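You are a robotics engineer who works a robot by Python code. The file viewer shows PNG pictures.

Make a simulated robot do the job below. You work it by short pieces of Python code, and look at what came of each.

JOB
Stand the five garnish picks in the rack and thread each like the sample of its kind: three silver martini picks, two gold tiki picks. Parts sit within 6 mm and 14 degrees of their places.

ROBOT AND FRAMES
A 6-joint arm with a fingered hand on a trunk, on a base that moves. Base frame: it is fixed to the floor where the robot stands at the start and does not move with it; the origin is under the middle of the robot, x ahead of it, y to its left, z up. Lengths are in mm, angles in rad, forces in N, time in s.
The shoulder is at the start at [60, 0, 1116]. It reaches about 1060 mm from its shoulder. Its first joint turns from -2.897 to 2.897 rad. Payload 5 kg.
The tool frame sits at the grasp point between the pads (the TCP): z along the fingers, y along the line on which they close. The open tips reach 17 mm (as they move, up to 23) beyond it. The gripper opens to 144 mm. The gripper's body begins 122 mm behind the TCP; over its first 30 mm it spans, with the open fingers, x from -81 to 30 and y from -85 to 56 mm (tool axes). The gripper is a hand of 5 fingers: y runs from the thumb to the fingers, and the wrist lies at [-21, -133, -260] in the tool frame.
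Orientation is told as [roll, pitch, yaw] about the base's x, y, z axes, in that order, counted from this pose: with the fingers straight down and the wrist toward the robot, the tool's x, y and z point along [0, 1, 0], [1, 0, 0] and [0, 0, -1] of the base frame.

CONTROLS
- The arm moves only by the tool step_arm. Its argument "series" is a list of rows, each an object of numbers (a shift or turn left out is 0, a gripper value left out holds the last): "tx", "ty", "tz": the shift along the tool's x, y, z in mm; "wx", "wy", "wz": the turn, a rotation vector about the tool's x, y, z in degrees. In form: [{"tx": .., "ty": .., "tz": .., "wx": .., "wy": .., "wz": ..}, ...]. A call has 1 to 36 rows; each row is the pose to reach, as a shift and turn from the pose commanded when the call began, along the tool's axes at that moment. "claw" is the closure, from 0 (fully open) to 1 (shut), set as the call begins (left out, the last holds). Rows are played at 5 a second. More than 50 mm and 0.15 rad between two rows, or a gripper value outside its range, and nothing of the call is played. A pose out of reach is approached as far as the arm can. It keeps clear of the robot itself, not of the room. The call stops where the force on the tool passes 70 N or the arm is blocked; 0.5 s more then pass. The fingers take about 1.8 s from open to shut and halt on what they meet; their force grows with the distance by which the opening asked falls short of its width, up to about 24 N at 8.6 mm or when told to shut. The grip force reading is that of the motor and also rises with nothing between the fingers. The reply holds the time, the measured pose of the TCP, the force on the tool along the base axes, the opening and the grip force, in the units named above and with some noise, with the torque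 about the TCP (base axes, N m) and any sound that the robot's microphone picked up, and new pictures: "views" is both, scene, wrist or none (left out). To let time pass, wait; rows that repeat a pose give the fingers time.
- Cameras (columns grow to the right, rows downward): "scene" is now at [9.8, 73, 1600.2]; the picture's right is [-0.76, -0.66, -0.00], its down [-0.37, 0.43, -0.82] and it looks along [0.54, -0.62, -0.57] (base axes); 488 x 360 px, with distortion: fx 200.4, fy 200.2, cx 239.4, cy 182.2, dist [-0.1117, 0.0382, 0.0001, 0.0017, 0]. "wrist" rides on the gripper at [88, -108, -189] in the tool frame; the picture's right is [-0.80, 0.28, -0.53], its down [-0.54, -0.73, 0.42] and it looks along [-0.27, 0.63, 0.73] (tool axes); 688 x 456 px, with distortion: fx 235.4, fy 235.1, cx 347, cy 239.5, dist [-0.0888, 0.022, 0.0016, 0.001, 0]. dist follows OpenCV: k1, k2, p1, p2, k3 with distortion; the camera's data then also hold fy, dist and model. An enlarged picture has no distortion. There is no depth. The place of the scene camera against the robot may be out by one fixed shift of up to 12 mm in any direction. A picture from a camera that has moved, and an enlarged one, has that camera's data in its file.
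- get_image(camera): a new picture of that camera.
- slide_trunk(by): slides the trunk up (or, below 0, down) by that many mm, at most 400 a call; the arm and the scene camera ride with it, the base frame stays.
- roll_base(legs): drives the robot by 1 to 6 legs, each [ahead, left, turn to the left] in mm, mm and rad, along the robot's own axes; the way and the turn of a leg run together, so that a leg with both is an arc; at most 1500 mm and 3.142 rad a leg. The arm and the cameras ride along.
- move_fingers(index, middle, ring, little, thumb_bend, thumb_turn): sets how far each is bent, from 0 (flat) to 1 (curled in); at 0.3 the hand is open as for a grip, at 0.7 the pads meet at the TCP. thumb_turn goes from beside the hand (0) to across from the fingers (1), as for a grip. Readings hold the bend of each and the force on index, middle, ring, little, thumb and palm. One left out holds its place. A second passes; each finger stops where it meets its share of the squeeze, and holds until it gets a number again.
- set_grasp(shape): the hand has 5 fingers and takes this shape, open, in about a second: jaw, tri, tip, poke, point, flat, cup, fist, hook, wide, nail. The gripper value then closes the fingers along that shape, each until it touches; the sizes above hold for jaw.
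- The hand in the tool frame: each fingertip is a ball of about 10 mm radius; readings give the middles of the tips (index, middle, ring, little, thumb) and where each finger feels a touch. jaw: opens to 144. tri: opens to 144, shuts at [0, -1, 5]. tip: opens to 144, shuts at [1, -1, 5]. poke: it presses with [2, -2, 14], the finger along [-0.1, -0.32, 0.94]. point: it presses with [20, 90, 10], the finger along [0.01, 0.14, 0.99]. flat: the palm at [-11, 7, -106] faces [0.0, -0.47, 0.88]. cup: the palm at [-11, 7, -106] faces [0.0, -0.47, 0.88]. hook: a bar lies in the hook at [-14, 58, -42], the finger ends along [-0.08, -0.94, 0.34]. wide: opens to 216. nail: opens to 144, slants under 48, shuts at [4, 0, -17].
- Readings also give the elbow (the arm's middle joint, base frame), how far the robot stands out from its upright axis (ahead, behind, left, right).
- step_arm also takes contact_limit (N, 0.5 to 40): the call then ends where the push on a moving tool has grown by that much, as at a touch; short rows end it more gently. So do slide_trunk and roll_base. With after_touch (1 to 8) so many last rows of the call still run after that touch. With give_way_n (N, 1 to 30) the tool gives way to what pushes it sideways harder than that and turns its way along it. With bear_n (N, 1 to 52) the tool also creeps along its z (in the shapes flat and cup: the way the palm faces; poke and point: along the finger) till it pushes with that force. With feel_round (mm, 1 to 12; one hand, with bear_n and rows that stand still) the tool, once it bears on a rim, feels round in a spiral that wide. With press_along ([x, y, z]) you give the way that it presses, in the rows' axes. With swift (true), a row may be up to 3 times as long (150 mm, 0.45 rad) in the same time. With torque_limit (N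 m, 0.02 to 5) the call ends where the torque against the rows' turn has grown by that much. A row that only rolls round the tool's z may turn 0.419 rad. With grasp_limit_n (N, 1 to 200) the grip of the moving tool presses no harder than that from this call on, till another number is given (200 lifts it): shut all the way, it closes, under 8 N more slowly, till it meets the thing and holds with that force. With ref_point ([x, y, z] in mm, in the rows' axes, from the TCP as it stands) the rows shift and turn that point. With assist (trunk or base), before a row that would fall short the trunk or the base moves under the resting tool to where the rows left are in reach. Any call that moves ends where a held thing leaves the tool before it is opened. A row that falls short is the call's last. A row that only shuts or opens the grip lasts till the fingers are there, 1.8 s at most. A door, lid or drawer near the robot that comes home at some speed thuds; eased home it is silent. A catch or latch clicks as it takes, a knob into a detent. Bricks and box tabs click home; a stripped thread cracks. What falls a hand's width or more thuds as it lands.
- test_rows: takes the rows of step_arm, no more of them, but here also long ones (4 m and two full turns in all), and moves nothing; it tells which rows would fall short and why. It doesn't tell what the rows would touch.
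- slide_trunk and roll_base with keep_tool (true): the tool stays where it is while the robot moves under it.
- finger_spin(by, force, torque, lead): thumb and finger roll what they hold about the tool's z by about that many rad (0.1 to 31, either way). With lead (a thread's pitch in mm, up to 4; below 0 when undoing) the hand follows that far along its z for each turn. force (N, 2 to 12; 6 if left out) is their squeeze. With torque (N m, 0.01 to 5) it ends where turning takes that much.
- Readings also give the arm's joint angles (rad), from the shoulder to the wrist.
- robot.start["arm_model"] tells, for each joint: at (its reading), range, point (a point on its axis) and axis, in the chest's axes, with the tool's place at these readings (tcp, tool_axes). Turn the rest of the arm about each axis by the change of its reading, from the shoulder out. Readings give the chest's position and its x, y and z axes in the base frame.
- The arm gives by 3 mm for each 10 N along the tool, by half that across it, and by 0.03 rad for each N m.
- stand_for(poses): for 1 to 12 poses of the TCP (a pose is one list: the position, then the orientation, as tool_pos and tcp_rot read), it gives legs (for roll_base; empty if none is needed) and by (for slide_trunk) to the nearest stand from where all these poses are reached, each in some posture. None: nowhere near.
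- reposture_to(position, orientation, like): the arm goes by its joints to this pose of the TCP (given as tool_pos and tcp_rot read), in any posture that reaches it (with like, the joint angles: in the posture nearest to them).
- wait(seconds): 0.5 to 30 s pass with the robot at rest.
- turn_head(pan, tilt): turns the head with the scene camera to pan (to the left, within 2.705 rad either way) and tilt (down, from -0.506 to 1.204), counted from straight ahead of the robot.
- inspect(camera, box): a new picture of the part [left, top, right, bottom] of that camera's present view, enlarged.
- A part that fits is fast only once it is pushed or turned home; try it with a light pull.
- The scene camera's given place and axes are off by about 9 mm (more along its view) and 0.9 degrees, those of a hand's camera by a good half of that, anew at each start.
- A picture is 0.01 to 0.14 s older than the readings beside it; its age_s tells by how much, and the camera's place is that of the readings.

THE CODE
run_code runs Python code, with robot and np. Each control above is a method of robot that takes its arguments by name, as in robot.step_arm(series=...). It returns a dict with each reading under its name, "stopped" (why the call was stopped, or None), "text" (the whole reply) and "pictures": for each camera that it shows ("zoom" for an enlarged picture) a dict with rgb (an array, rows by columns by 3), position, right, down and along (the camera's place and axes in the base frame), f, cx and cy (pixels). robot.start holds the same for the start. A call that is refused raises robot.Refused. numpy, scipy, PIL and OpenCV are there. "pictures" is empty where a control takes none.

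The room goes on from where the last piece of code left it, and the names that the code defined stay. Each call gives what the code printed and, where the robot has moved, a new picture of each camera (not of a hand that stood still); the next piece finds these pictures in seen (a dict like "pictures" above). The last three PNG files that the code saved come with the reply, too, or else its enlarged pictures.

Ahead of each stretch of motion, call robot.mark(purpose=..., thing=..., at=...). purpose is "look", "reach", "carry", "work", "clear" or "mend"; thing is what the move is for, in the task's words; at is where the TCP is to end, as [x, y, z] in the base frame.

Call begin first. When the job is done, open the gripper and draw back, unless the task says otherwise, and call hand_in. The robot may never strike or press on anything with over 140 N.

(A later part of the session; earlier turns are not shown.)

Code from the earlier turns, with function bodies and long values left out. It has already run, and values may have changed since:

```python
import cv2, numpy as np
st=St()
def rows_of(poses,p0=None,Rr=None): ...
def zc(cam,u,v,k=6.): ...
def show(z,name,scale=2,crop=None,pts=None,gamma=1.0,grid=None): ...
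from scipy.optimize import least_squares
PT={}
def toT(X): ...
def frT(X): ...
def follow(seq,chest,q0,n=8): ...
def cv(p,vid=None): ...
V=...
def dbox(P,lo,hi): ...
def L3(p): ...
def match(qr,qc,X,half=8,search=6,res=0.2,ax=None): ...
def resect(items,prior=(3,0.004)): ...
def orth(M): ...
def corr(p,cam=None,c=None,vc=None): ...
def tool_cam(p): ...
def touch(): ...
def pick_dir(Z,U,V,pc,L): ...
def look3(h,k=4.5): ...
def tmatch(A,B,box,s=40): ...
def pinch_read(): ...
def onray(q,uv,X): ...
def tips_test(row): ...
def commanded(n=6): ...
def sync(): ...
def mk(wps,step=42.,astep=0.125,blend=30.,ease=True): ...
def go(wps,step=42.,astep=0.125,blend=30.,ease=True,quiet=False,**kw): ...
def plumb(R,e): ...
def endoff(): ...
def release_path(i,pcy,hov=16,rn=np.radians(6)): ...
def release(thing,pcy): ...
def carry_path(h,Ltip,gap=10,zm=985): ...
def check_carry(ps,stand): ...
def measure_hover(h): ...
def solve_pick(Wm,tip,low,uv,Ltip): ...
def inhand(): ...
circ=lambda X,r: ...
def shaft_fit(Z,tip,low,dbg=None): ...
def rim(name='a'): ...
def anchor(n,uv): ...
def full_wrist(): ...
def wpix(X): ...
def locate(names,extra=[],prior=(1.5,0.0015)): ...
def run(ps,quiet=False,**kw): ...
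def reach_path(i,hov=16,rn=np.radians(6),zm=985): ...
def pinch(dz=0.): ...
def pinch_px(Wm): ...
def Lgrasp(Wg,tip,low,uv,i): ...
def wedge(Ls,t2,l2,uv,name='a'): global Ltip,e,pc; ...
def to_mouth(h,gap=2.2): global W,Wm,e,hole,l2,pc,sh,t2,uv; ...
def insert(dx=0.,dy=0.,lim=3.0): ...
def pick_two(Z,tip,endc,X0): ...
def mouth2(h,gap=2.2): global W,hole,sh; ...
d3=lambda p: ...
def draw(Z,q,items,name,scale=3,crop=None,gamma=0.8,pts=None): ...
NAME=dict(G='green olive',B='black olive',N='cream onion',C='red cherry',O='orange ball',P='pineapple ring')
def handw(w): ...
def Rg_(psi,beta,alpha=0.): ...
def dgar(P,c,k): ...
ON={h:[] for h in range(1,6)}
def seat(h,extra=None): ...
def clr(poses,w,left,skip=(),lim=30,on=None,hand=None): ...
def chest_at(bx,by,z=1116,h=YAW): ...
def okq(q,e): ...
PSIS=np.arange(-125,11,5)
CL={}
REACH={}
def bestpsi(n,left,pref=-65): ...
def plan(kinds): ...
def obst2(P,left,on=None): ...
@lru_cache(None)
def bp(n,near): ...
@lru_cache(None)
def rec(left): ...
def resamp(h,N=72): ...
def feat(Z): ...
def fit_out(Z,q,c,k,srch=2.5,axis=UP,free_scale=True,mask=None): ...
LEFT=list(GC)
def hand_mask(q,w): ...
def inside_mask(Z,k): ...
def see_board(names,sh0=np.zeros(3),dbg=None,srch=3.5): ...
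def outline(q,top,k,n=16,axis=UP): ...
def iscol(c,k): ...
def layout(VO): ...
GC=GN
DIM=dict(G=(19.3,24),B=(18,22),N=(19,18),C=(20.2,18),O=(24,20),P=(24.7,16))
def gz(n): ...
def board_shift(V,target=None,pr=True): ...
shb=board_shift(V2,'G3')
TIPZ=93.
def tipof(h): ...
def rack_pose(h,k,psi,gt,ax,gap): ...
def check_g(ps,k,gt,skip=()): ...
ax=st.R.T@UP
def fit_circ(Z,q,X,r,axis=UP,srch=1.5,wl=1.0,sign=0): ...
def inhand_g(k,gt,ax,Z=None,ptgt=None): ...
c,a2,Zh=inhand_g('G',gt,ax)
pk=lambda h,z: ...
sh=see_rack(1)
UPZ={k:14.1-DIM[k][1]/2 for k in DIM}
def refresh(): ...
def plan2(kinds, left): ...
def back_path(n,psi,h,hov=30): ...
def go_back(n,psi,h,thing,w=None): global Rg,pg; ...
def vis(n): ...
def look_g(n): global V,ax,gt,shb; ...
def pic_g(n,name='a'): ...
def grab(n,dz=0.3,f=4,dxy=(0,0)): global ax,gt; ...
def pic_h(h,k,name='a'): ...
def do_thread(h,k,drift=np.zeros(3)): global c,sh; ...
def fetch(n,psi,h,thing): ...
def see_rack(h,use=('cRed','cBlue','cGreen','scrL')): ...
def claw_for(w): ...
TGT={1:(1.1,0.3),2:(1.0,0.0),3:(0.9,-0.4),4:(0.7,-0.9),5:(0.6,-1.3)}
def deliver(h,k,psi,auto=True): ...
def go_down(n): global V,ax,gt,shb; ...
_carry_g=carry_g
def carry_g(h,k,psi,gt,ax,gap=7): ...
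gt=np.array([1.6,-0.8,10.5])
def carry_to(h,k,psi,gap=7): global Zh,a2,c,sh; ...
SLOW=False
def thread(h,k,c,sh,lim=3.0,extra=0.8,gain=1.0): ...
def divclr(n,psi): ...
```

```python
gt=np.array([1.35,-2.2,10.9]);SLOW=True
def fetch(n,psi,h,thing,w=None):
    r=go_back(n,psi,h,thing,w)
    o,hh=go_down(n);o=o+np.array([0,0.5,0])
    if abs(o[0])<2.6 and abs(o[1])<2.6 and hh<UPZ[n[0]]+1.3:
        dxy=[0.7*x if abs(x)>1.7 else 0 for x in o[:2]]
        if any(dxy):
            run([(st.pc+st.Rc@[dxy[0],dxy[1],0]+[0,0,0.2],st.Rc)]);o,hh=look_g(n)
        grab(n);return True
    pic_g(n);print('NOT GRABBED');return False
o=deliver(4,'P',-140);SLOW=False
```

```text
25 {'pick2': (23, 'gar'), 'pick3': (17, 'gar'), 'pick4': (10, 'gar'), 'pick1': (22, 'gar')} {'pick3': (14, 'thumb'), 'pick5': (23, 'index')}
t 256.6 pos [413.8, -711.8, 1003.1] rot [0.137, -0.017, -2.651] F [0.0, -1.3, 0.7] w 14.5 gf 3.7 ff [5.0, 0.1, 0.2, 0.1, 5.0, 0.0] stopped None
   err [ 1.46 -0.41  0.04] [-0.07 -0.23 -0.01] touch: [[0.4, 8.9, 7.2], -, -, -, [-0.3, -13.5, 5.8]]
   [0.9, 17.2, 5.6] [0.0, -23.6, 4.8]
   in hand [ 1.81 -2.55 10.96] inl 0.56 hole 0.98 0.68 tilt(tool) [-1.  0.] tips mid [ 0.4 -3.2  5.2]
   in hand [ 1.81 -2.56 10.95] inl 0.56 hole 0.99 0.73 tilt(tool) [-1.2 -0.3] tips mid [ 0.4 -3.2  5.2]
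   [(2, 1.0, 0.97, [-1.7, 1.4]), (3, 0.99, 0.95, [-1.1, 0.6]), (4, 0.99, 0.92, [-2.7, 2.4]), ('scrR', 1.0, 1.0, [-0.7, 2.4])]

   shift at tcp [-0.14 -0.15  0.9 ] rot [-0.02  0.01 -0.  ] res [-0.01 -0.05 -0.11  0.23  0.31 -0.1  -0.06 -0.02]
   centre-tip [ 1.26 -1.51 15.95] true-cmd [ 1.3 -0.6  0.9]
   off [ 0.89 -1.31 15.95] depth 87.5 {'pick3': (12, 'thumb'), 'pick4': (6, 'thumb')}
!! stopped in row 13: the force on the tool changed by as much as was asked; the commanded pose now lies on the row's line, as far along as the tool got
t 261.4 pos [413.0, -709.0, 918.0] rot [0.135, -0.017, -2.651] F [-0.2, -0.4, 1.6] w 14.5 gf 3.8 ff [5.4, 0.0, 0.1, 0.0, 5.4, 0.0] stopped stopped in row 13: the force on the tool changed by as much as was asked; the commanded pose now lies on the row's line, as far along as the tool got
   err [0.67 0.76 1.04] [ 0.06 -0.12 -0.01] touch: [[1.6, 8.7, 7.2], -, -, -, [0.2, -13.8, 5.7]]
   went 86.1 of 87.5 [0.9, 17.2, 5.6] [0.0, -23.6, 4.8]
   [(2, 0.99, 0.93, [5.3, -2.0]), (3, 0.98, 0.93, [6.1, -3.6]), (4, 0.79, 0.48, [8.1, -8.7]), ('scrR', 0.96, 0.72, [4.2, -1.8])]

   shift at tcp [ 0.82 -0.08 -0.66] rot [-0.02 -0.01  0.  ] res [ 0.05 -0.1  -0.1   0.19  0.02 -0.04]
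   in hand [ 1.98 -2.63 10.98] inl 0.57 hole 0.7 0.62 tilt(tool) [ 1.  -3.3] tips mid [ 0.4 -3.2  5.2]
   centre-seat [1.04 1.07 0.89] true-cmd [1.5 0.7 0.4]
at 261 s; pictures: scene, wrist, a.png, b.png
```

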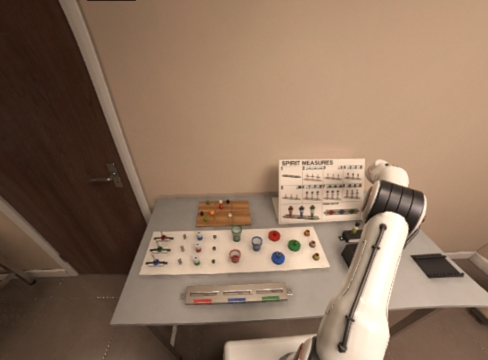

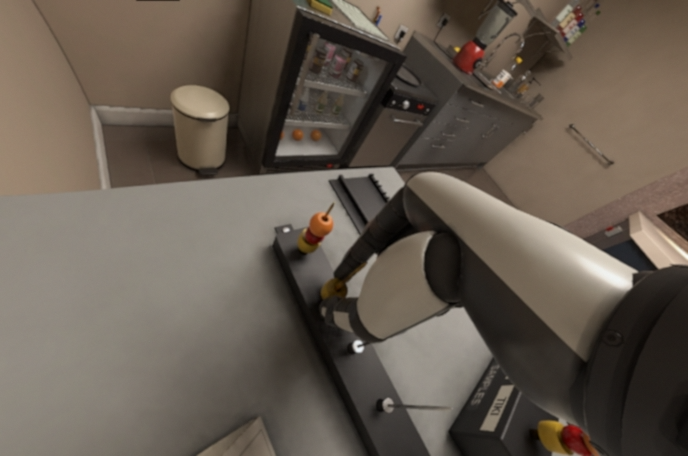

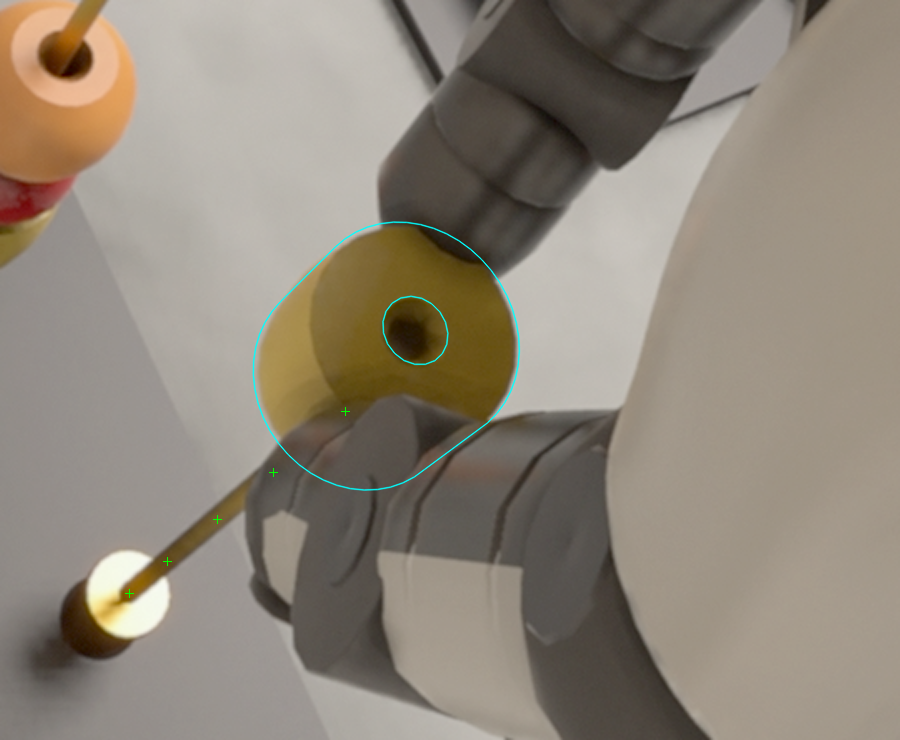

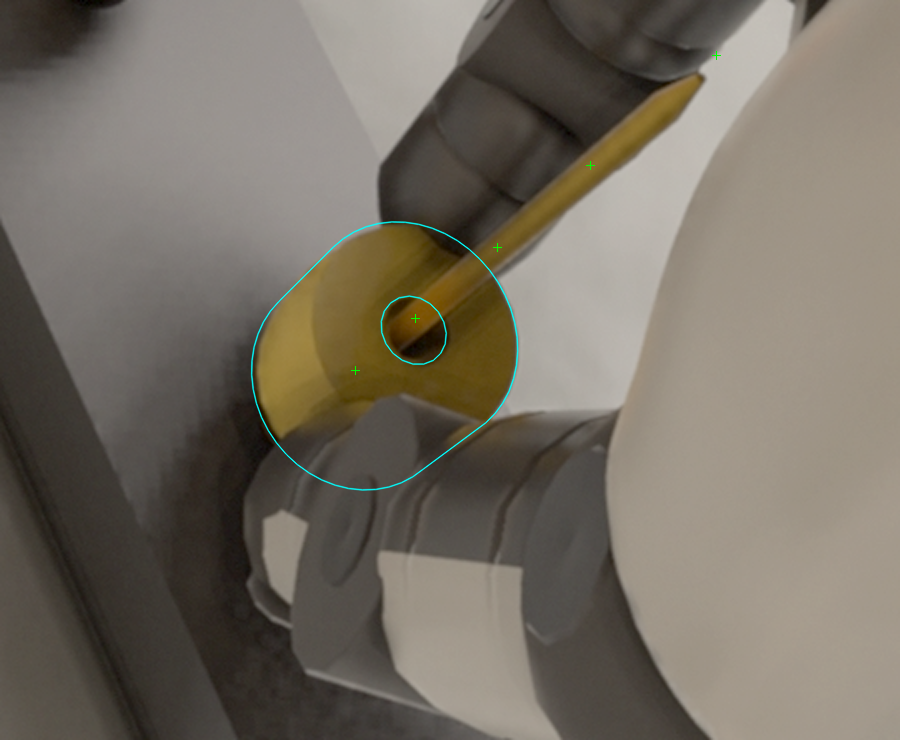

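```python
ON[4].append('P');SH0=np.array([0,0,1.1]);TGT.update({2:(1.1,0.3),3:(1.1,0.2),4:(1.1,0.1)})
def vis(n):
    out=[]
    for m in LEFT:
        u,v=wpix(GC[m])
        if m!=n and u>345 and 175+max(0,375-u)*2.5<v<345+(u-400)*0.5*(u>400): continue
        if np.linalg.norm(GC[m]-st.p)<220: out.append(m)
    return out
def board_shift(V,target=None,pr=True):
    ob=[(n,cv(Z),uv,inl) for n,(Z,uv,inl,s) in V.items() if inl>0.3 and abs(s-1)<0.1]
    def f(x):
        e=[]
        for n,q,uv,inl in ob:
            d=GC[n]+x[:3]-q['position'];d=d+np.cross(x[3:],d);z=d@q['along']
            e.append((np.array([q['cx']+q['f']*(d@q['right'])/z,q['cy']+q['f']*(d@q['down'])/z])-uv)*z/q['f']*inl/0.25)
        return np.concatenate(e+[(x[:3]-SH0)/[2,2,0.7],x[3:]/0.001])
    s=least_squares(f,np.zeros(6),loss='soft_l1',x_scale=[1,1,1,.002,.002,.002]);x=s.x
    sh=x[:3]+(np.cross(x[3:],GC[target]-ob[0][1]['position']) if target else 0)
    if pr: print('   shift',toT(sh).round(2),'n',len(ob),{o[0]:float(round(np.linalg.norm(s.fun[2*i:2*i+2])*0.25/o[3],1)) for i,o in enumerate(ob)})
    return sh
fetch('C1',-72,4,'pineapple ring',w=30)
```

```text
20 {'C1': (24, 'thumb'), 'B2': (24, 'index')}
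t 269.7 pos [790.9, -18.3, 916.0] rot [0.137, -0.016, -1.463] F [0.2, -0.1, 0.2] w 30.2 gf 0.0 ff [0.0, 0.0, 0.0, 0.0, 0.0, 0.1] stopped None
   err [ 0.   -1.65 -2.23] [0.06 0.16 0.06] None
   shift [-2.15  0.06  0.86] n 6 {'G1': 0.1, 'B1': 0.4, 'O1': 0.6, 'C1': 0.0, 'N1': 0.7, 'B2': 0.2}
   move [ -1.4   0.3 -28.5] {'O1': (15, 'thumb'), 'B2': (12, 'index')}
!! stopped in row 5: the force on the tool changed by as much as was asked; the commanded pose now lies on the row's line, as far along as the tool got
t 271.7 pos [790.2, -16.9, 889.8] rot [0.137, -0.016, -1.463] F [-0.8, 0.5, 1.2] w 30.2 gf 0.2 ff [0.1, 0.1, 0.0, 0.0, 1.1, 0.0] stopped stopped in row 5: the force on the tool changed by as much as was asked; the commanded pose now lies on the row's line, as far along as the tool got
   err [ 0.53 -0.33 -0.9 ] [0.1  0.22 0.07] touch: [-, -, -, -, [2.5, -30.3, 16.8]]
   shift [-1.62  0.17  0.87] n 6 {'G1': 0.1, 'B1': 0.3, 'O1': 0.4, 'C1': 0.8, 'N1': 0.5, 'B2': 0.3}
   garnish [-0.76 -2.07 11.86] off pinch [-0.18 -1.17 -0.04] above 6.4 gap 32.8
NOT GRABBED
at 272 s; pictures: scene, wrist, a.png
```

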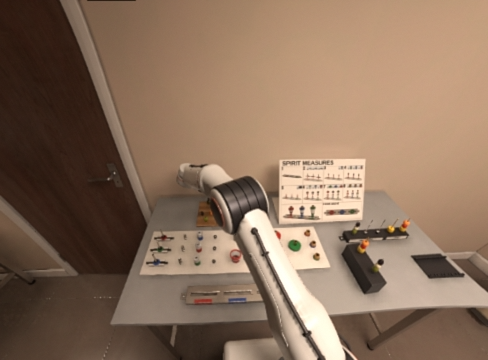

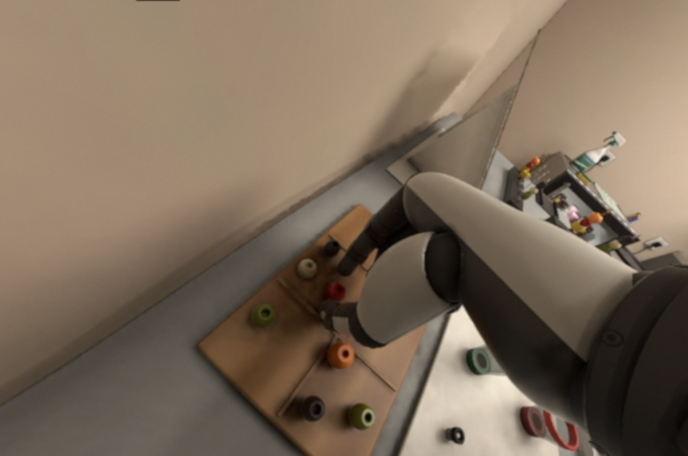

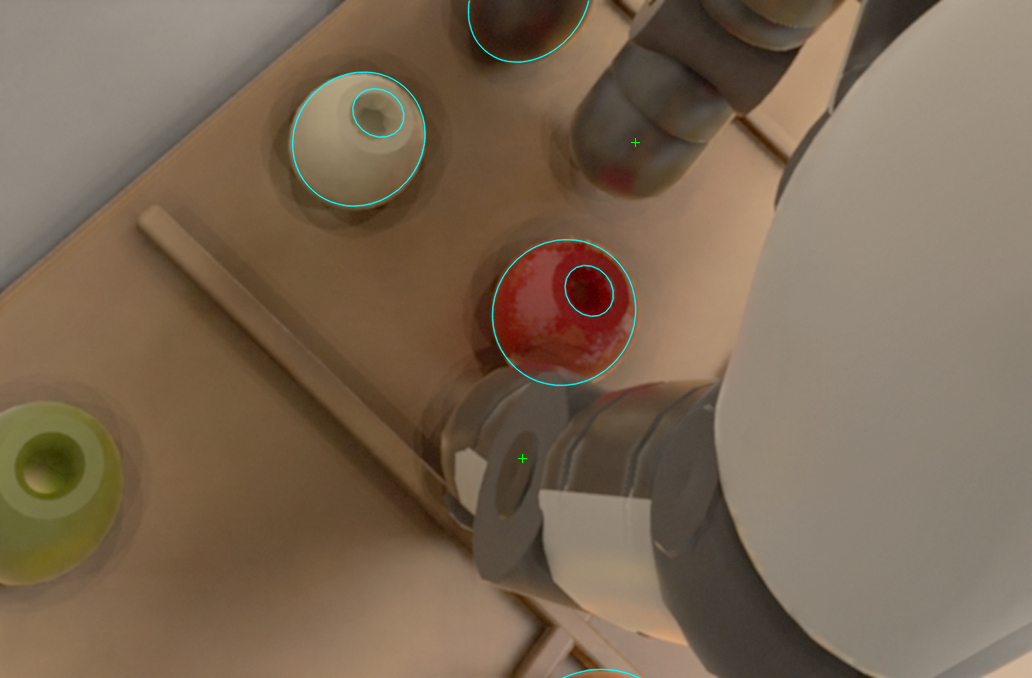

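```python
def grab(n,dz=0.3,f=4):
    global gt,ax
    k=n[0];p=st.pc+[0,0,dz];z0=st.p[2]
    ps=[(p,st.Rc)]*2 if dz>-0.6 else [(st.pc+[0,0,dz*0.4],st.Rc),(p,st.Rc),(p,st.Rc)]
    r=run(ps,claw=0.99,grasp_limit_n=f);print('  ',r['fingertips'][0],r['fingertips'][4])
    c,a2,Z=inhand_g(k,gt-ax*dz,ax);draw(Z,tool_cam(Z),[(c+ax*DIM[k][1]/2,k,ax)],'a',2,crop=(200,40,580,340),gamma=0.6);gt=c;LEFT.remove(n);return r
r=grab('C1',dz=-1.3)
```

```text
t 273.2 pos [790.9, -16.7, 890.2] rot [0.137, -0.016, -1.463] F [0.4, -1.0, 0.8] w 10.9 gf 3.8 ff [5.5, 0.0, 0.0, 0.0, 5.4, 0.1] stopped None
   err [1.18 0.01 0.8 ] [0.1  0.22 0.07] touch: [[-0.8, 8.1, 7.4], -, -, -, [1.7, -10.8, 7.2]]
   [1.1, 16.0, 6.1] [0.0, -18.8, 4.0]
   in hand [-0.24 -1.08 10.63] inl 0.42 hole 0.93 0.87 tilt(tool) [ 2.2 -0.6] tips mid [ 0.6 -1.4  5. ]
at 273 s; pictures: scene, wrist, a.png
```

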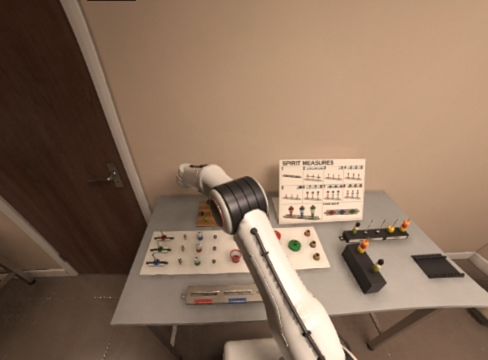

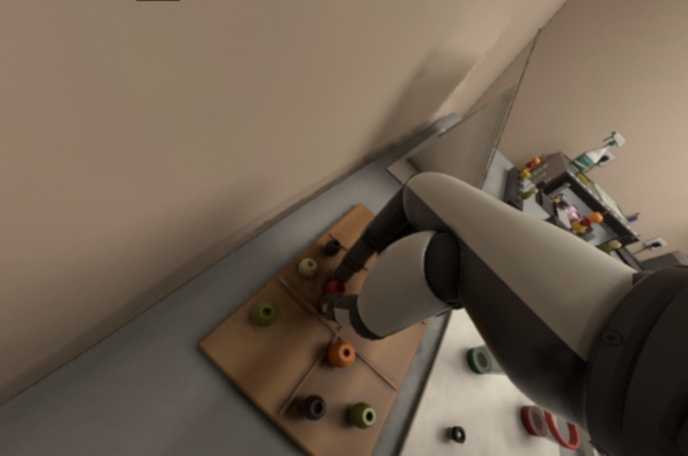

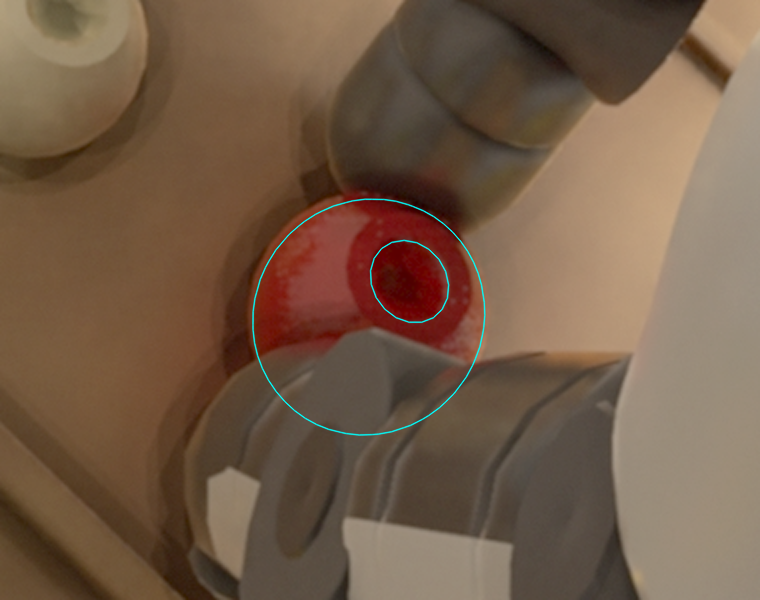

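```python
gt=np.array([-0.5,-0.75,11.2]);SLOW=True
o=deliver(4,'C',-138);SLOW=False
```

```text
24 {'pick3': (18, 'gar'), 'pick4': (11, 'gar'), 'pick1': (21, 'gar'), 'pick2': (25, 'gar')} {'pick3': (19, 'thumb'), 'pick5': (21, 'index')}
t 278.6 pos [415.0, -713.2, 1002.5] rot [0.131, -0.013, -2.611] F [0.3, -0.2, 1.1] w 11.3 gf 4.0 ff [4.9, 0.1, 0.0, 0.1, 4.9, 0.0] stopped None
   err [ 0.73 -1.07 -2.07] [0.38 0.02 0.28] touch: [[0.3, 7.9, 7.3], -, -, -, [1.8, -11.6, 6.6]]
   [1.1, 16.0, 6.1] [0.0, -18.8, 4.0]
   in hand [ 0.33 -0.87 11.31] inl 0.49 hole 0.81 0.62 tilt(tool) [-4.3 -3.1] tips mid [ 0.6 -1.4  5. ]
   in hand [ 0.33 -0.86 11.31] inl 0.49 hole 0.93 0.55 tilt(tool) [-3.9  3.5] tips mid [ 0.6 -1.4  5. ]
   [(2, 1.0, 0.98, [0.3, -3.4]), (3, 0.99, 0.97, [1.0, -3.5]), ('scrR', 0.99, 1.0, [0.7, 0.2])]

   shift at tcp [0.63 0.36 0.76] rot [-0.02  0.01 -0.04] res [ 0.02 -0.06 -0.09  0.24  0.06 -0.1 ]
   centre-tip [ 1.3  -1.99 14.68] true-cmd [ 1.4 -0.7 -1.3]
   off [ 1.15 -1.39 14.68] depth 69.3 {'pick3': (17, 'thumb'), 'pick4': (5, 'thumb')}
t 282.9 pos [413.7, -711.7, 933.6] rot [0.135, -0.021, -2.612] F [-0.4, -0.7, 0.5] w 11.5 gf 3.4 ff [5.6, 0.0, 0.1, 0.0, 5.3, 0.0] stopped None
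   err [ 0.3  -1.25 -0.89] [-0.05  0.31  0.22] touch: [[-0.1, 7.7, 7.5], -, -, -, [2.1, -10.0, 6.2]]
   went 70.1 of 69.3 [1.1, 16.0, 6.1] [1.1, -18.9, 4.0]
   [(2, 0.99, 0.95, [-1.2, -12.8]), (3, 0.98, 0.95, [0.0, -11.7]), ('scrR', 0.97, 0.72, [0.4, -5.2])]

   shift at tcp [0.96 1.57 0.37] rot [-0.01  0.   -0.05] res [ 0.02 -0.04 -0.09  0.16  0.07 -0.08]
   in hand [ 0.96 -0.24 11.41] inl 0.43 hole 0.87 0.68 tilt(tool) [-3.9  0. ] tips mid [ 1.1 -1.4  5. ]
   centre-seat [-0.01 -0.54 -0.01] true-cmd [ 1.3  0.3 -0.5]
at 283 s; pictures: scene, wrist, a.png, b.png
```

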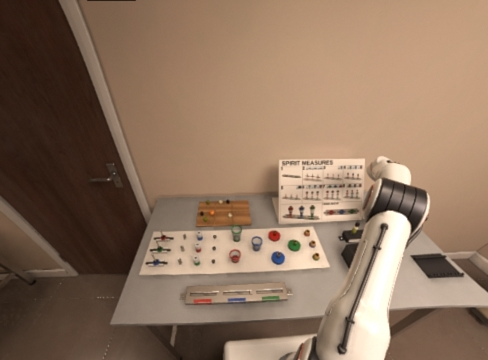

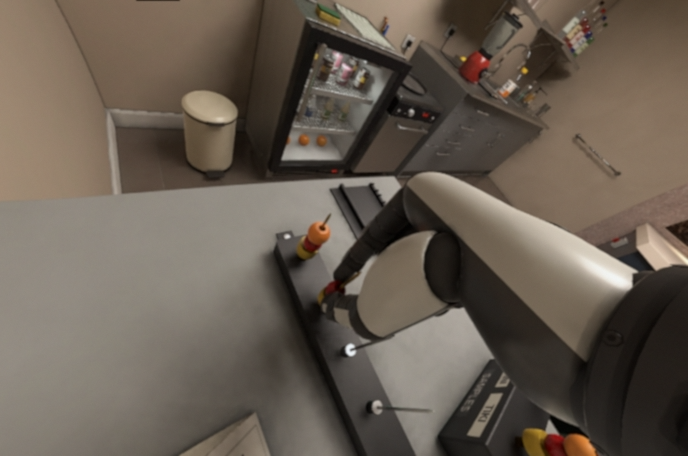

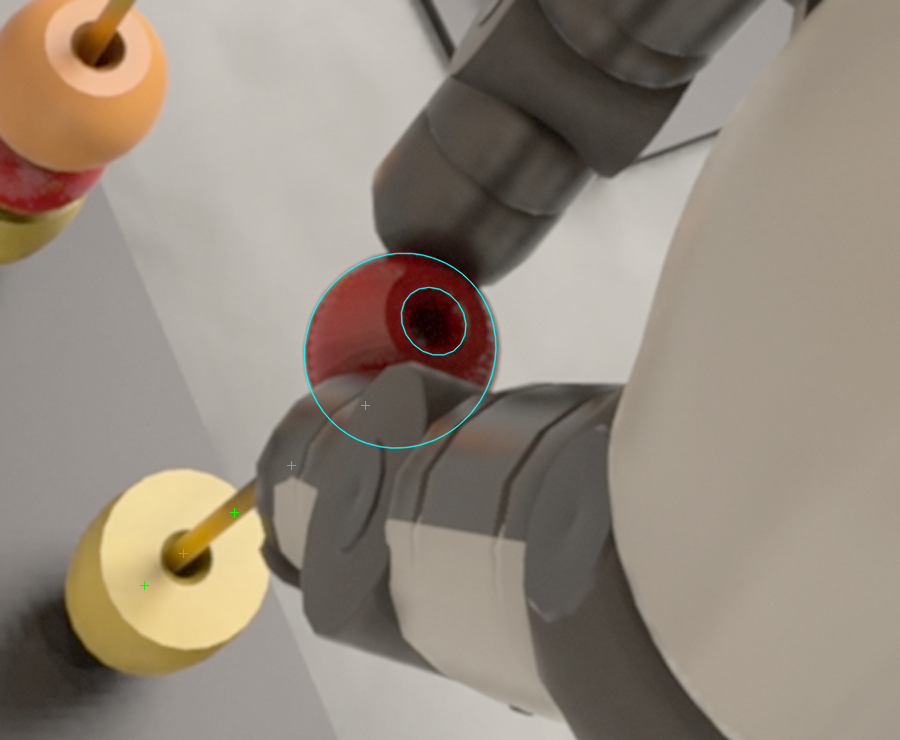

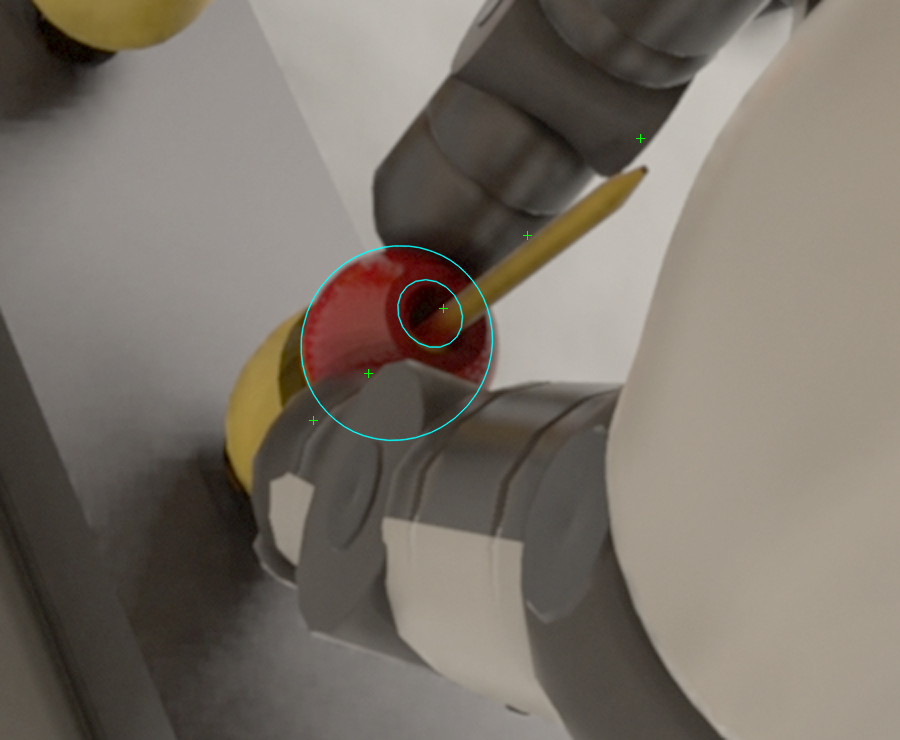

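```python
ON[4].append('C');refresh()
print([(int(p),{m:round(v) for m,v in CL['O1',p].items() if v<16},round(divclr('O1',p))) for p in (-15,-10,-5)])
up,ps,_,_=back_path('O1',-7,4);print(robot.test_rows(series=rows_of((up+ps)[2:],st.pc,st.Rc))['text'].split('\n')[0],len(ps))
q=follow([(str(i),p,R) for i,(p,R) in enumerate(ps)][::4]+[('end',*ps[-1])],(np.array(st.r['chest position']),-0.206),st.r['joint angles'],n=3)
fetch('O1',-7,4,'red cherry',w=31)
```

```text
[(-15, {'G2': 7}, 0), (-10, {'G2': 9}, 3), (-5, {'G2': 11}, 6)]
every row is in reach 20
0        [ 0.62  0.7   0.    1.16 -1.17  1.6   1.5 ] 0.0 elbow [ 280. -200. 1360.] wrist [ 609. -435. 1279.] 
4        [ 0.37  0.29  0.    1.78 -1.12  1.23  1.62] 0.0 elbow [ 199. -100. 1442.] wrist [ 552. -239. 1280.] 
8        [ 0.06  0.05  0.    2.07 -1.11  1.06  1.61] 0.0 elbow [ 129.  -53. 1465.] wrist [ 497.  -77. 1280.] 
12       [-0.23  0.11  0.    2.07 -1.1   0.88  1.57] 0.0 elbow [ 146.  -32. 1461.] wrist [ 496.   49. 1259.] 
16       [-0.36  0.32  0.    1.88 -0.98  0.59  1.34] 0.0 elbow [ 209.    2. 1438.] wrist [ 541.  125. 1227.] 
end      [-0.36  0.54  0.    1.7  -0.76  0.36  1.03] 0.0 elbow [ 274.   27. 1396.] wrist [ 596.  150. 1171.] 
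   21 {'G2': (24, 'thumb'), 'O1': (21, 'thumb')}
t 290.6 pos [765.2, 34.3, 917.3] rot [0.14, -0.014, -0.327] F [0.0, -0.7, -0.6] w 32.2 gf 0.0 ff [0.1, 0.0, 0.0, 0.0, 0.0, 0.0] stopped None
   err [ 2.36 -0.14 -1.08] [0.08 0.17 0.15] None
   shift [-1.53  1.43  1.04] n 4 {'G1': 0.3, 'B1': 0.3, 'G2': 0.0, 'O1': 0.3}
   move [ -2.5   0.3 -29.5] {'G2': (9, 'thumb')}
t 292.9 pos [759.4, 37.5, 888.3] rot [0.141, -0.014, -0.326] F [-0.3, -0.1, 0.4] w 32.3 gf 0.2 ff [0.1, 0.0, 0.0, 0.0, 0.4, 0.1] stopped None
   err [-1.44  1.52 -0.54] [0.13 0.15 0.21] touch: [-, -, -, -, [-8.2, -29.0, 17.2]]
   shift [-2.78  0.98  1.15] n 4 {'G1': 0.5, 'B1': 0.5, 'G2': 0.1, 'O1': 0.2}
   garnish [-0.64  0.05  8.96] off pinch [-0.29  0.21 -0.04] above 4.3 gap 31.8
t 294.4 pos [760.0, 37.6, 887.9] rot [0.139, -0.014, -0.326] F [0.0, 0.1, 1.0] w 13.8 gf 4.0 ff [4.5, 0.0, 0.0, 0.0, 4.6, 0.0] stopped None
   err [-0.88  1.74 -1.24] [0.03 0.19 0.21] touch: [[1.0, 11.2, 8.0], -, -, -, [0.1, -11.3, 7.4]]
   [1.1, 18.6, 6.3] [0.5, -20.1, 4.9]
   in hand [-0.15  0.84  9.34] inl 0.51 hole 0.92 0.75 tilt(tool) [-2.8 -3. ] tips mid [ 0.8 -0.8  5.6]
at 294 s; pictures: scene, wrist, a.png
```

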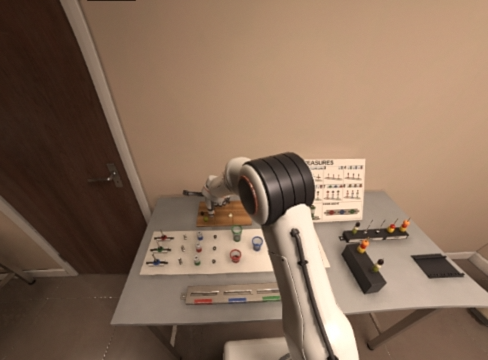

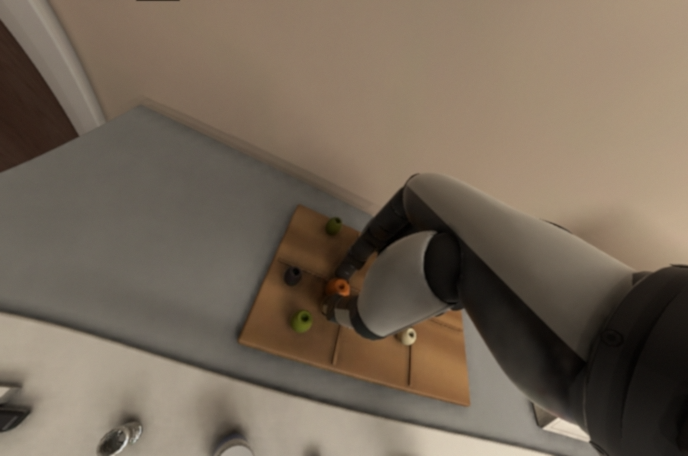

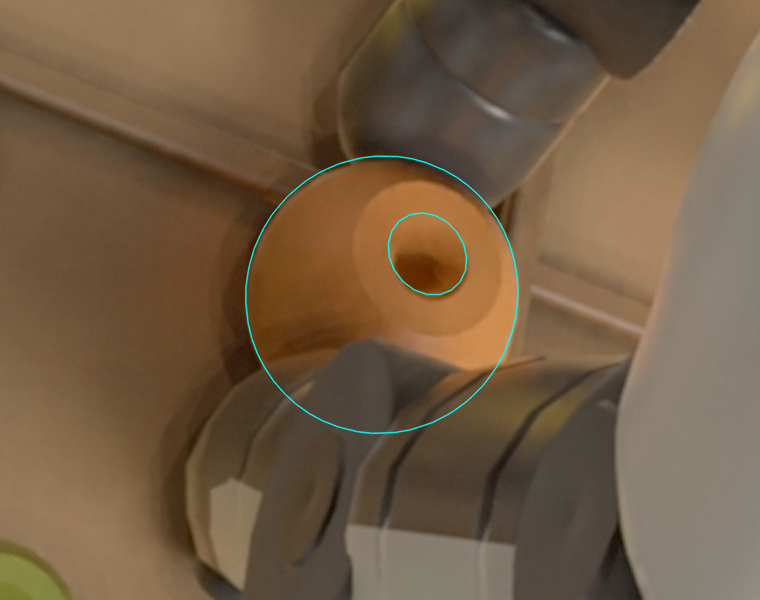

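```python
o=deliver(4,'O',-130)
```

```text
23 {'pick2': (25, 'gar'), 'pick1': (24, 'gar'), 'pick4': (12, 'gar'), 'pick3': (19, 'gar')} {'pick3': (17, 'thumb'), 'pick5': (20, 'index')}
t 300.1 pos [416.2, -711.8, 1001.7] rot [0.141, -0.015, -2.477] F [-0.7, -0.4, -0.3] w 14.3 gf 4.0 ff [4.2, 0.0, 0.1, 0.0, 4.3, 0.0] stopped None
   err [ 0.8  -0.59 -1.96] [-0.04  0.05 -0.04] touch: [[1.0, 10.8, 6.6], -, -, -, [0.8, -10.5, 7.1]]
   [1.1, 18.6, 6.3] [0.4, -20.3, 4.6]
   in hand [0.79 0.44 9.47] inl 0.51 hole 0.96 0.62 tilt(tool) [-1.5  2.7] tips mid [ 0.8 -0.8  5.4]
   in hand [0.78 0.48 9.47] inl 0.53 hole 0.55 0.87 tilt(tool) [ 2.4 -6.6] tips mid [ 0.8 -0.8  5.4]
   [(2, 1.0, 0.95, [-1.3, -1.5]), (3, 0.99, 1.0, [-0.7, -2.1]), ('scrR', 0.98, 0.85, [-0.5, 0.1])]

   shift at tcp [0.08 0.32 0.52] rot [-0.01  0.01  0.  ] res [ 0.05 -0.08 -0.06  0.19  0.01 -0.06]
   centre-tip [ 1.11 -1.38 15.57] true-cmd [ 0.9 -0.3 -1.4]
   off [ 1.24 -1.1  15.57] depth 51.2 {'pick3': (17, 'thumb'), 'pick4': (8, 'index')}
t 303.2 pos [414.9, -709.5, 951.3] rot [0.141, -0.015, -2.477] F [-0.8, -0.9, -0.3] w 16.0 gf 3.6 ff [4.3, 0.0, 0.1, 0.0, 4.4, 0.1] stopped None
   err [ 0.3   0.3  -0.39] [-0.04  0.05 -0.04] touch: [[1.3, 10.0, 6.9], -, -, -, [0.2, -11.9, 5.8]]
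   went 52.0 of 51.2 [1.1, 18.6, 6.3] [1.5, -20.9, 5.3]
   [(2, 0.99, 0.95, [6.4, -8.4]), (3, 0.98, 0.95, [6.8, -8.5]), ('scrR', 0.96, 0.72, [5.4, -4.3])]

   shift at tcp [ 1.48  0.81 -0.57] rot [-0.01 -0.01 -0.01] res [ 0.02 -0.08 -0.06  0.19  0.02 -0.04]
   in hand [ 0.5  -0.52  9.41] inl 0.46 hole 0.93 0.78 tilt(tool) [-0.3  3. ] tips mid [ 1.3 -1.1  5.8]
   centre-seat [ 1.2   2.05 -0.33] true-cmd [ 1.8  1.1 -1. ]
at 303 s; pictures: scene, wrist, a.png, b.png
```

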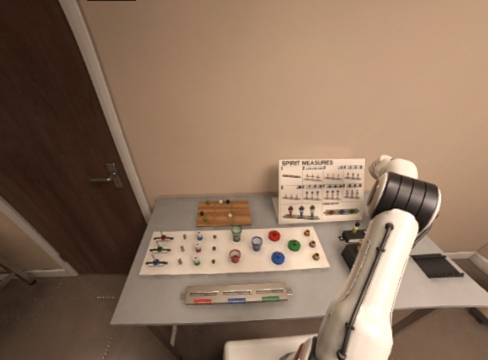

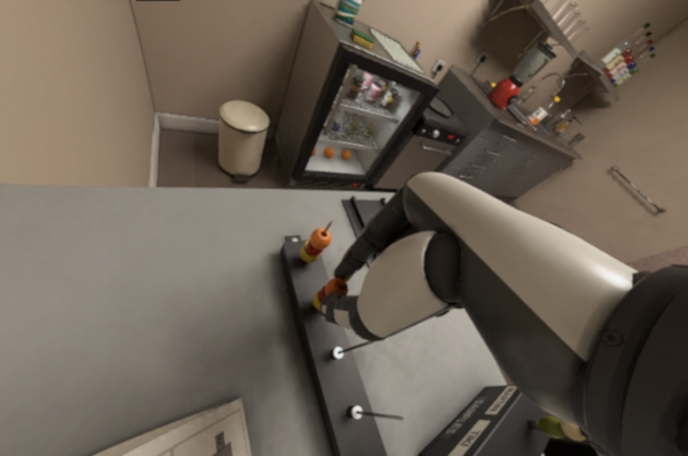

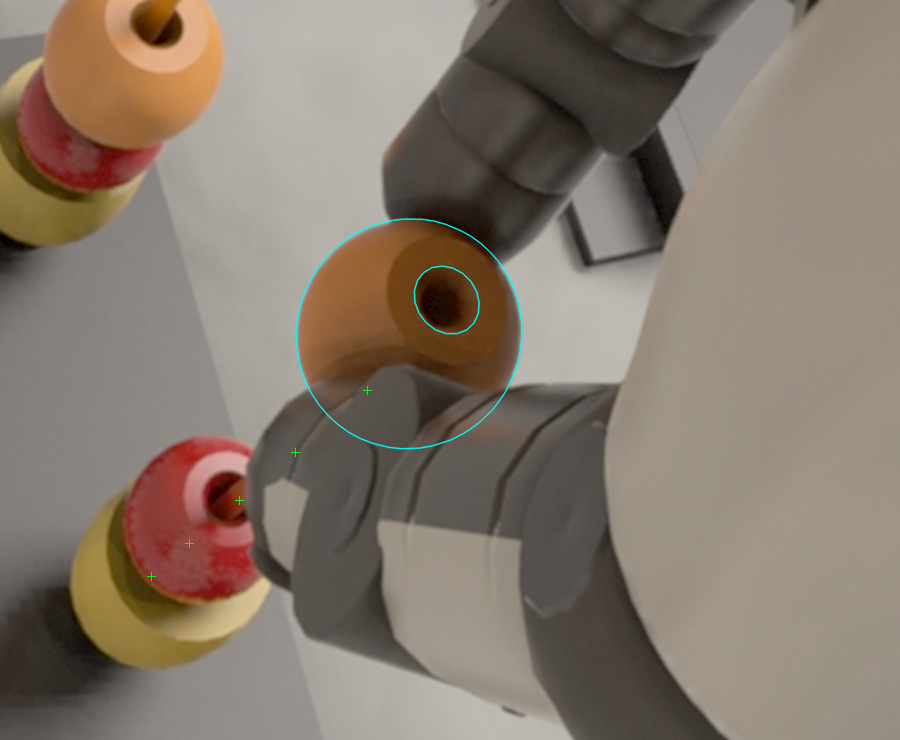

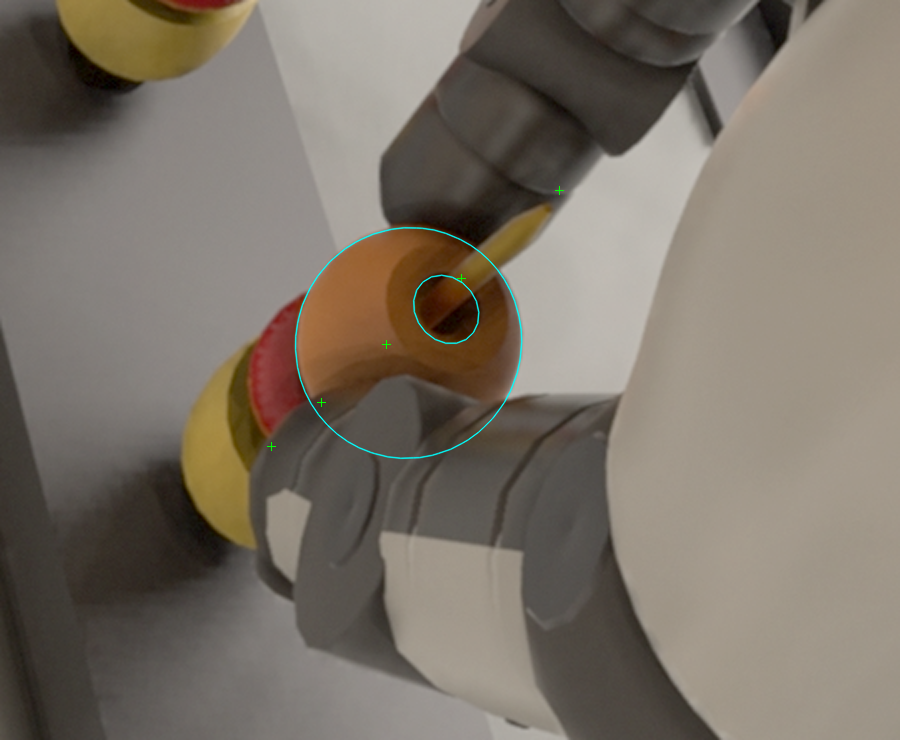

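```python
ON[4].append('O');refresh();TGT.update({2:(1.2,0.4),3:(1.3,0.4)})
def opts(n,left):
    print(n,[(int(p),round(min([CL[n,p][m] for m in left if m!=n]+[CL[n,p]['wall'],CL[n,p]['glass']-7])),round(divclr(n,p))) for p in PSIS if REACH[n,p] and p%10==0])
for n in LEFT: opts(n,LEFT)
fetch('G2',-60,4,'orange ball',w=30)
```

```text
G1 [(-70, 23, 7), (-60, 25, 9), (-50, 20, 11), (-40, 14, 14), (-30, 10, 18), (-20, 7, 23), (-10, 6, 28), (0, 5, 27), (10, -6, 23)]
B1 [(-90, 21, 9), (-80, 21, 4), (-70, 21, 0), (-60, 21, 0), (-50, 23, 0), (-40, 19, 0), (-30, 15, 0), (-20, 10, 0), (-10, 6, 1), (0, 3, 2)]
G2 [(-110, -4, 12), (-100, -2, 12), (-90, 3, 12), (-80, 6, 12), (-70, 10, 12), (-60, 16, 14), (-50, 22, 16), (-40, 21, 19), (-30, 17, 23), (-20, 12, 23), (-10, 8, 23)]
N1 [(-80, -2, 0), (-70, 1, 0), (-60, 5, 1), (-50, 10, 4), (-40, 11, 7), (-30, 7, 11), (-20, 4, 16), (-10, 2, 20), (0, 2, 22)]
B2 [(-90, -18, 0), (-80, -1, 0), (-70, 2, 0), (-60, 5, 0), (-50, 9, 0), (-40, 13, 0), (-30, 9, 4), (-20, 6, 8), (-10, 5, 11), (0, 4, 10)]
N2 [(-120, 16, 1), (-110, 16, 3), (-100, 18, 4), (-90, 22, 5), (-80, 25, 4), (-70, 28, 3), (-60, 34, 1), (-50, 41, 0), (-40, 46, 0), (-30, 43, 0), (-20, 41, 0)]
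   20 {'G2': (19, 'thumb'), 'glass': (28, 'curl')}
t 310.2 pos [726.5, 74.7, 918.7] rot [0.137, -0.014, -1.256] F [0.4, 0.0, -0.6] w 28.6 gf 0.1 ff [0.0, 0.0, 0.1, 0.1, 0.1, 0.0] stopped None
   err [0.24 3.55 0.79] [ 0.13  0.2  -0.08] None
   shift [-0.71  0.35  1.01] n 3 {'G1': 0.4, 'N1': 1.1, 'B2': 0.2}
   move [ -1.1  -1.5 -30.4] {'glass': (15, 'curl')}
!! stopped in row 5: the force on the tool changed by as much as was asked; the commanded pose now lies on the row's line, as far along as the tool got
t 312.3 pos [724.4, 72.8, 887.5] rot [0.137, -0.014, -1.258] F [-0.4, 0.7, 0.3] w 28.7 gf 0.0 ff [0.0, 0.1, 0.0, 0.0, 0.6, 0.1] stopped stopped in row 5: the force on the tool changed by as much as was asked; the commanded pose now lies on the row's line, as far along as the tool got
   err [-0.38  2.06 -0.55] [ 0.1   0.09 -0.24] touch: [-, -, -, -, [-8.3, -29.2, 16.9]]
   shift [-1.63 -0.38  0.59] n 4 {'G1': 0.5, 'B1': 0.1, 'N1': 1.2, 'B2': 0.1}
   garnish [-0.68  0.11  7.17] off pinch [-1.05  0.88 -0.13] above 1.7 gap 31.9
t 314.7 pos [724.2, 70.6, 886.5] rot [0.137, -0.014, -1.256] F [0.0, 0.5, -1.0] w 0.0 gf 3.9 ff [0.1, 0.0, 0.0, 0.0, 0.0, 0.0] stopped None
   err [-0.13 -0.14 -1.85] [ 0.1   0.09 -0.13] None
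   [2.3, 7.5, 6.0] [0.0, -9.8, 4.5]
   in hand [-1.16 -2.3   7.37] inl 0.0 hole 0.48 0.57 tilt(tool) [0.1 1.3] tips mid [ 1.2 -1.2  5.2]
at 315 s; pictures: scene, wrist, a.png
```

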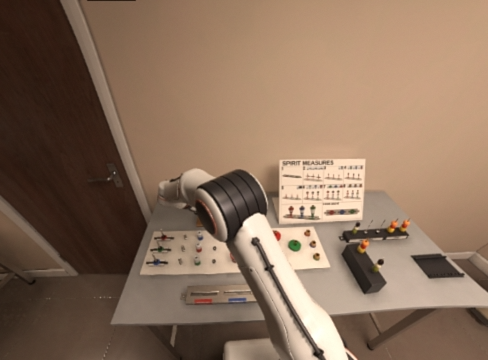

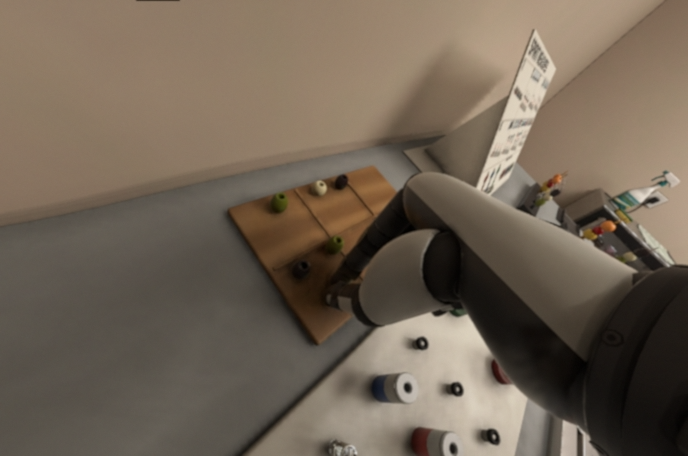

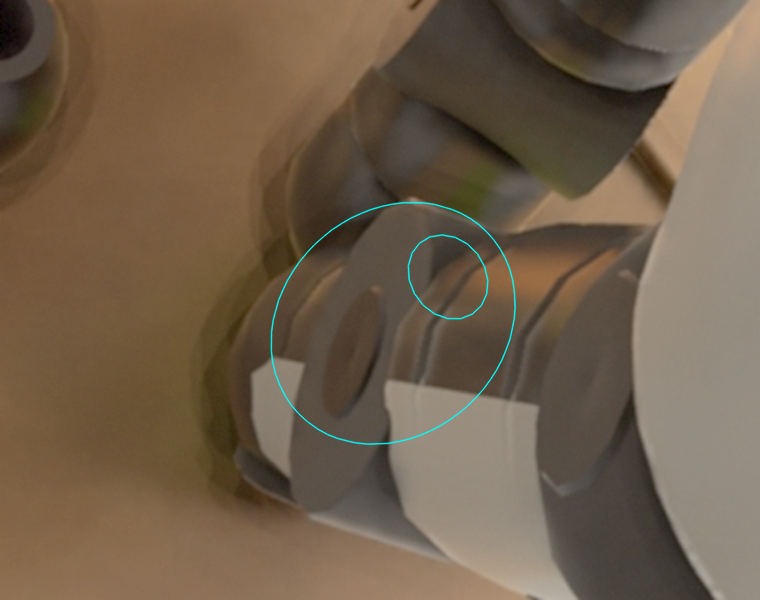

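```python
print({m:(round(v[2],2),round(v[3],2)) for m,v in V.items()})
Zp=V['G2'][0];draw(Zp,cv(Zp),[(GC['G2']+shb+[0,0,12],'G')],'a',1.5,gamma=0.7)
Zn=zc('wrist',330,250,4);show(Zn,'b',2,gamma=0.7,grid=40)
Zq=V['B1'][0];show(Zq,'c',1.5,gamma=0.7)
print(st.r['text'])
```

```text
{'G1': (0.62, np.float64(0.98)), 'B1': (0.6, np.float64(1.01)), 'G2': (0.0, np.float64(1.0)), 'N1': (0.56, np.float64(1.04)), 'B2': (0.79, np.float64(1.01))}
t: 314.7
tool_pos: [724.2, 70.6, 886.5]
tcp_rot: [0.137, -0.014, -1.256]
wrist_force: [0.0, 0.5, -1.0]
ft_torque: [0.02, 0.01, 0.0]
grip_width: 0.0
grip_force: 3.9
shape: tip
bend: [0.68, 0.98, 1.0, 1.0, 0.7, 1.0]
finger forces: [0.1, 0.0, 0.0, 0.0, 0.0, 0.0]
fingertips: [[2.3, 7.5, 6.0], [-12.9, -5.6, -76.6], [-35.7, -7.9, -87.9], [-52.8, -10.0, -96.0], [0.0, -9.8, 4.5]]
joint angles: [-0.613, 0.733, 0.0, 1.464, -1.138, 1.227, 1.826]
elbow: [302.5, 41.9, 1349.3]
joints allow a turn about the tool's z of: [1.396, -1.222]
trunk travel left (down, up): [-524.0, 66.0]
robot x, y, heading: [-1.5, -52.3, -0.209]
stands out: [727.0, 319.0, 427.0, 319.0]
chest position: [-1.8, -49.4, 1114.1]
chest axes: [[0.9788, -0.205, -0.0013], [0.205, 0.9788, -0.0014], [0.0016, 0.0011, 1.0]]
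head pan, tilt: [-0.052, 0.648]
at 317 s; pictures: a.png, b.png, c.png
```

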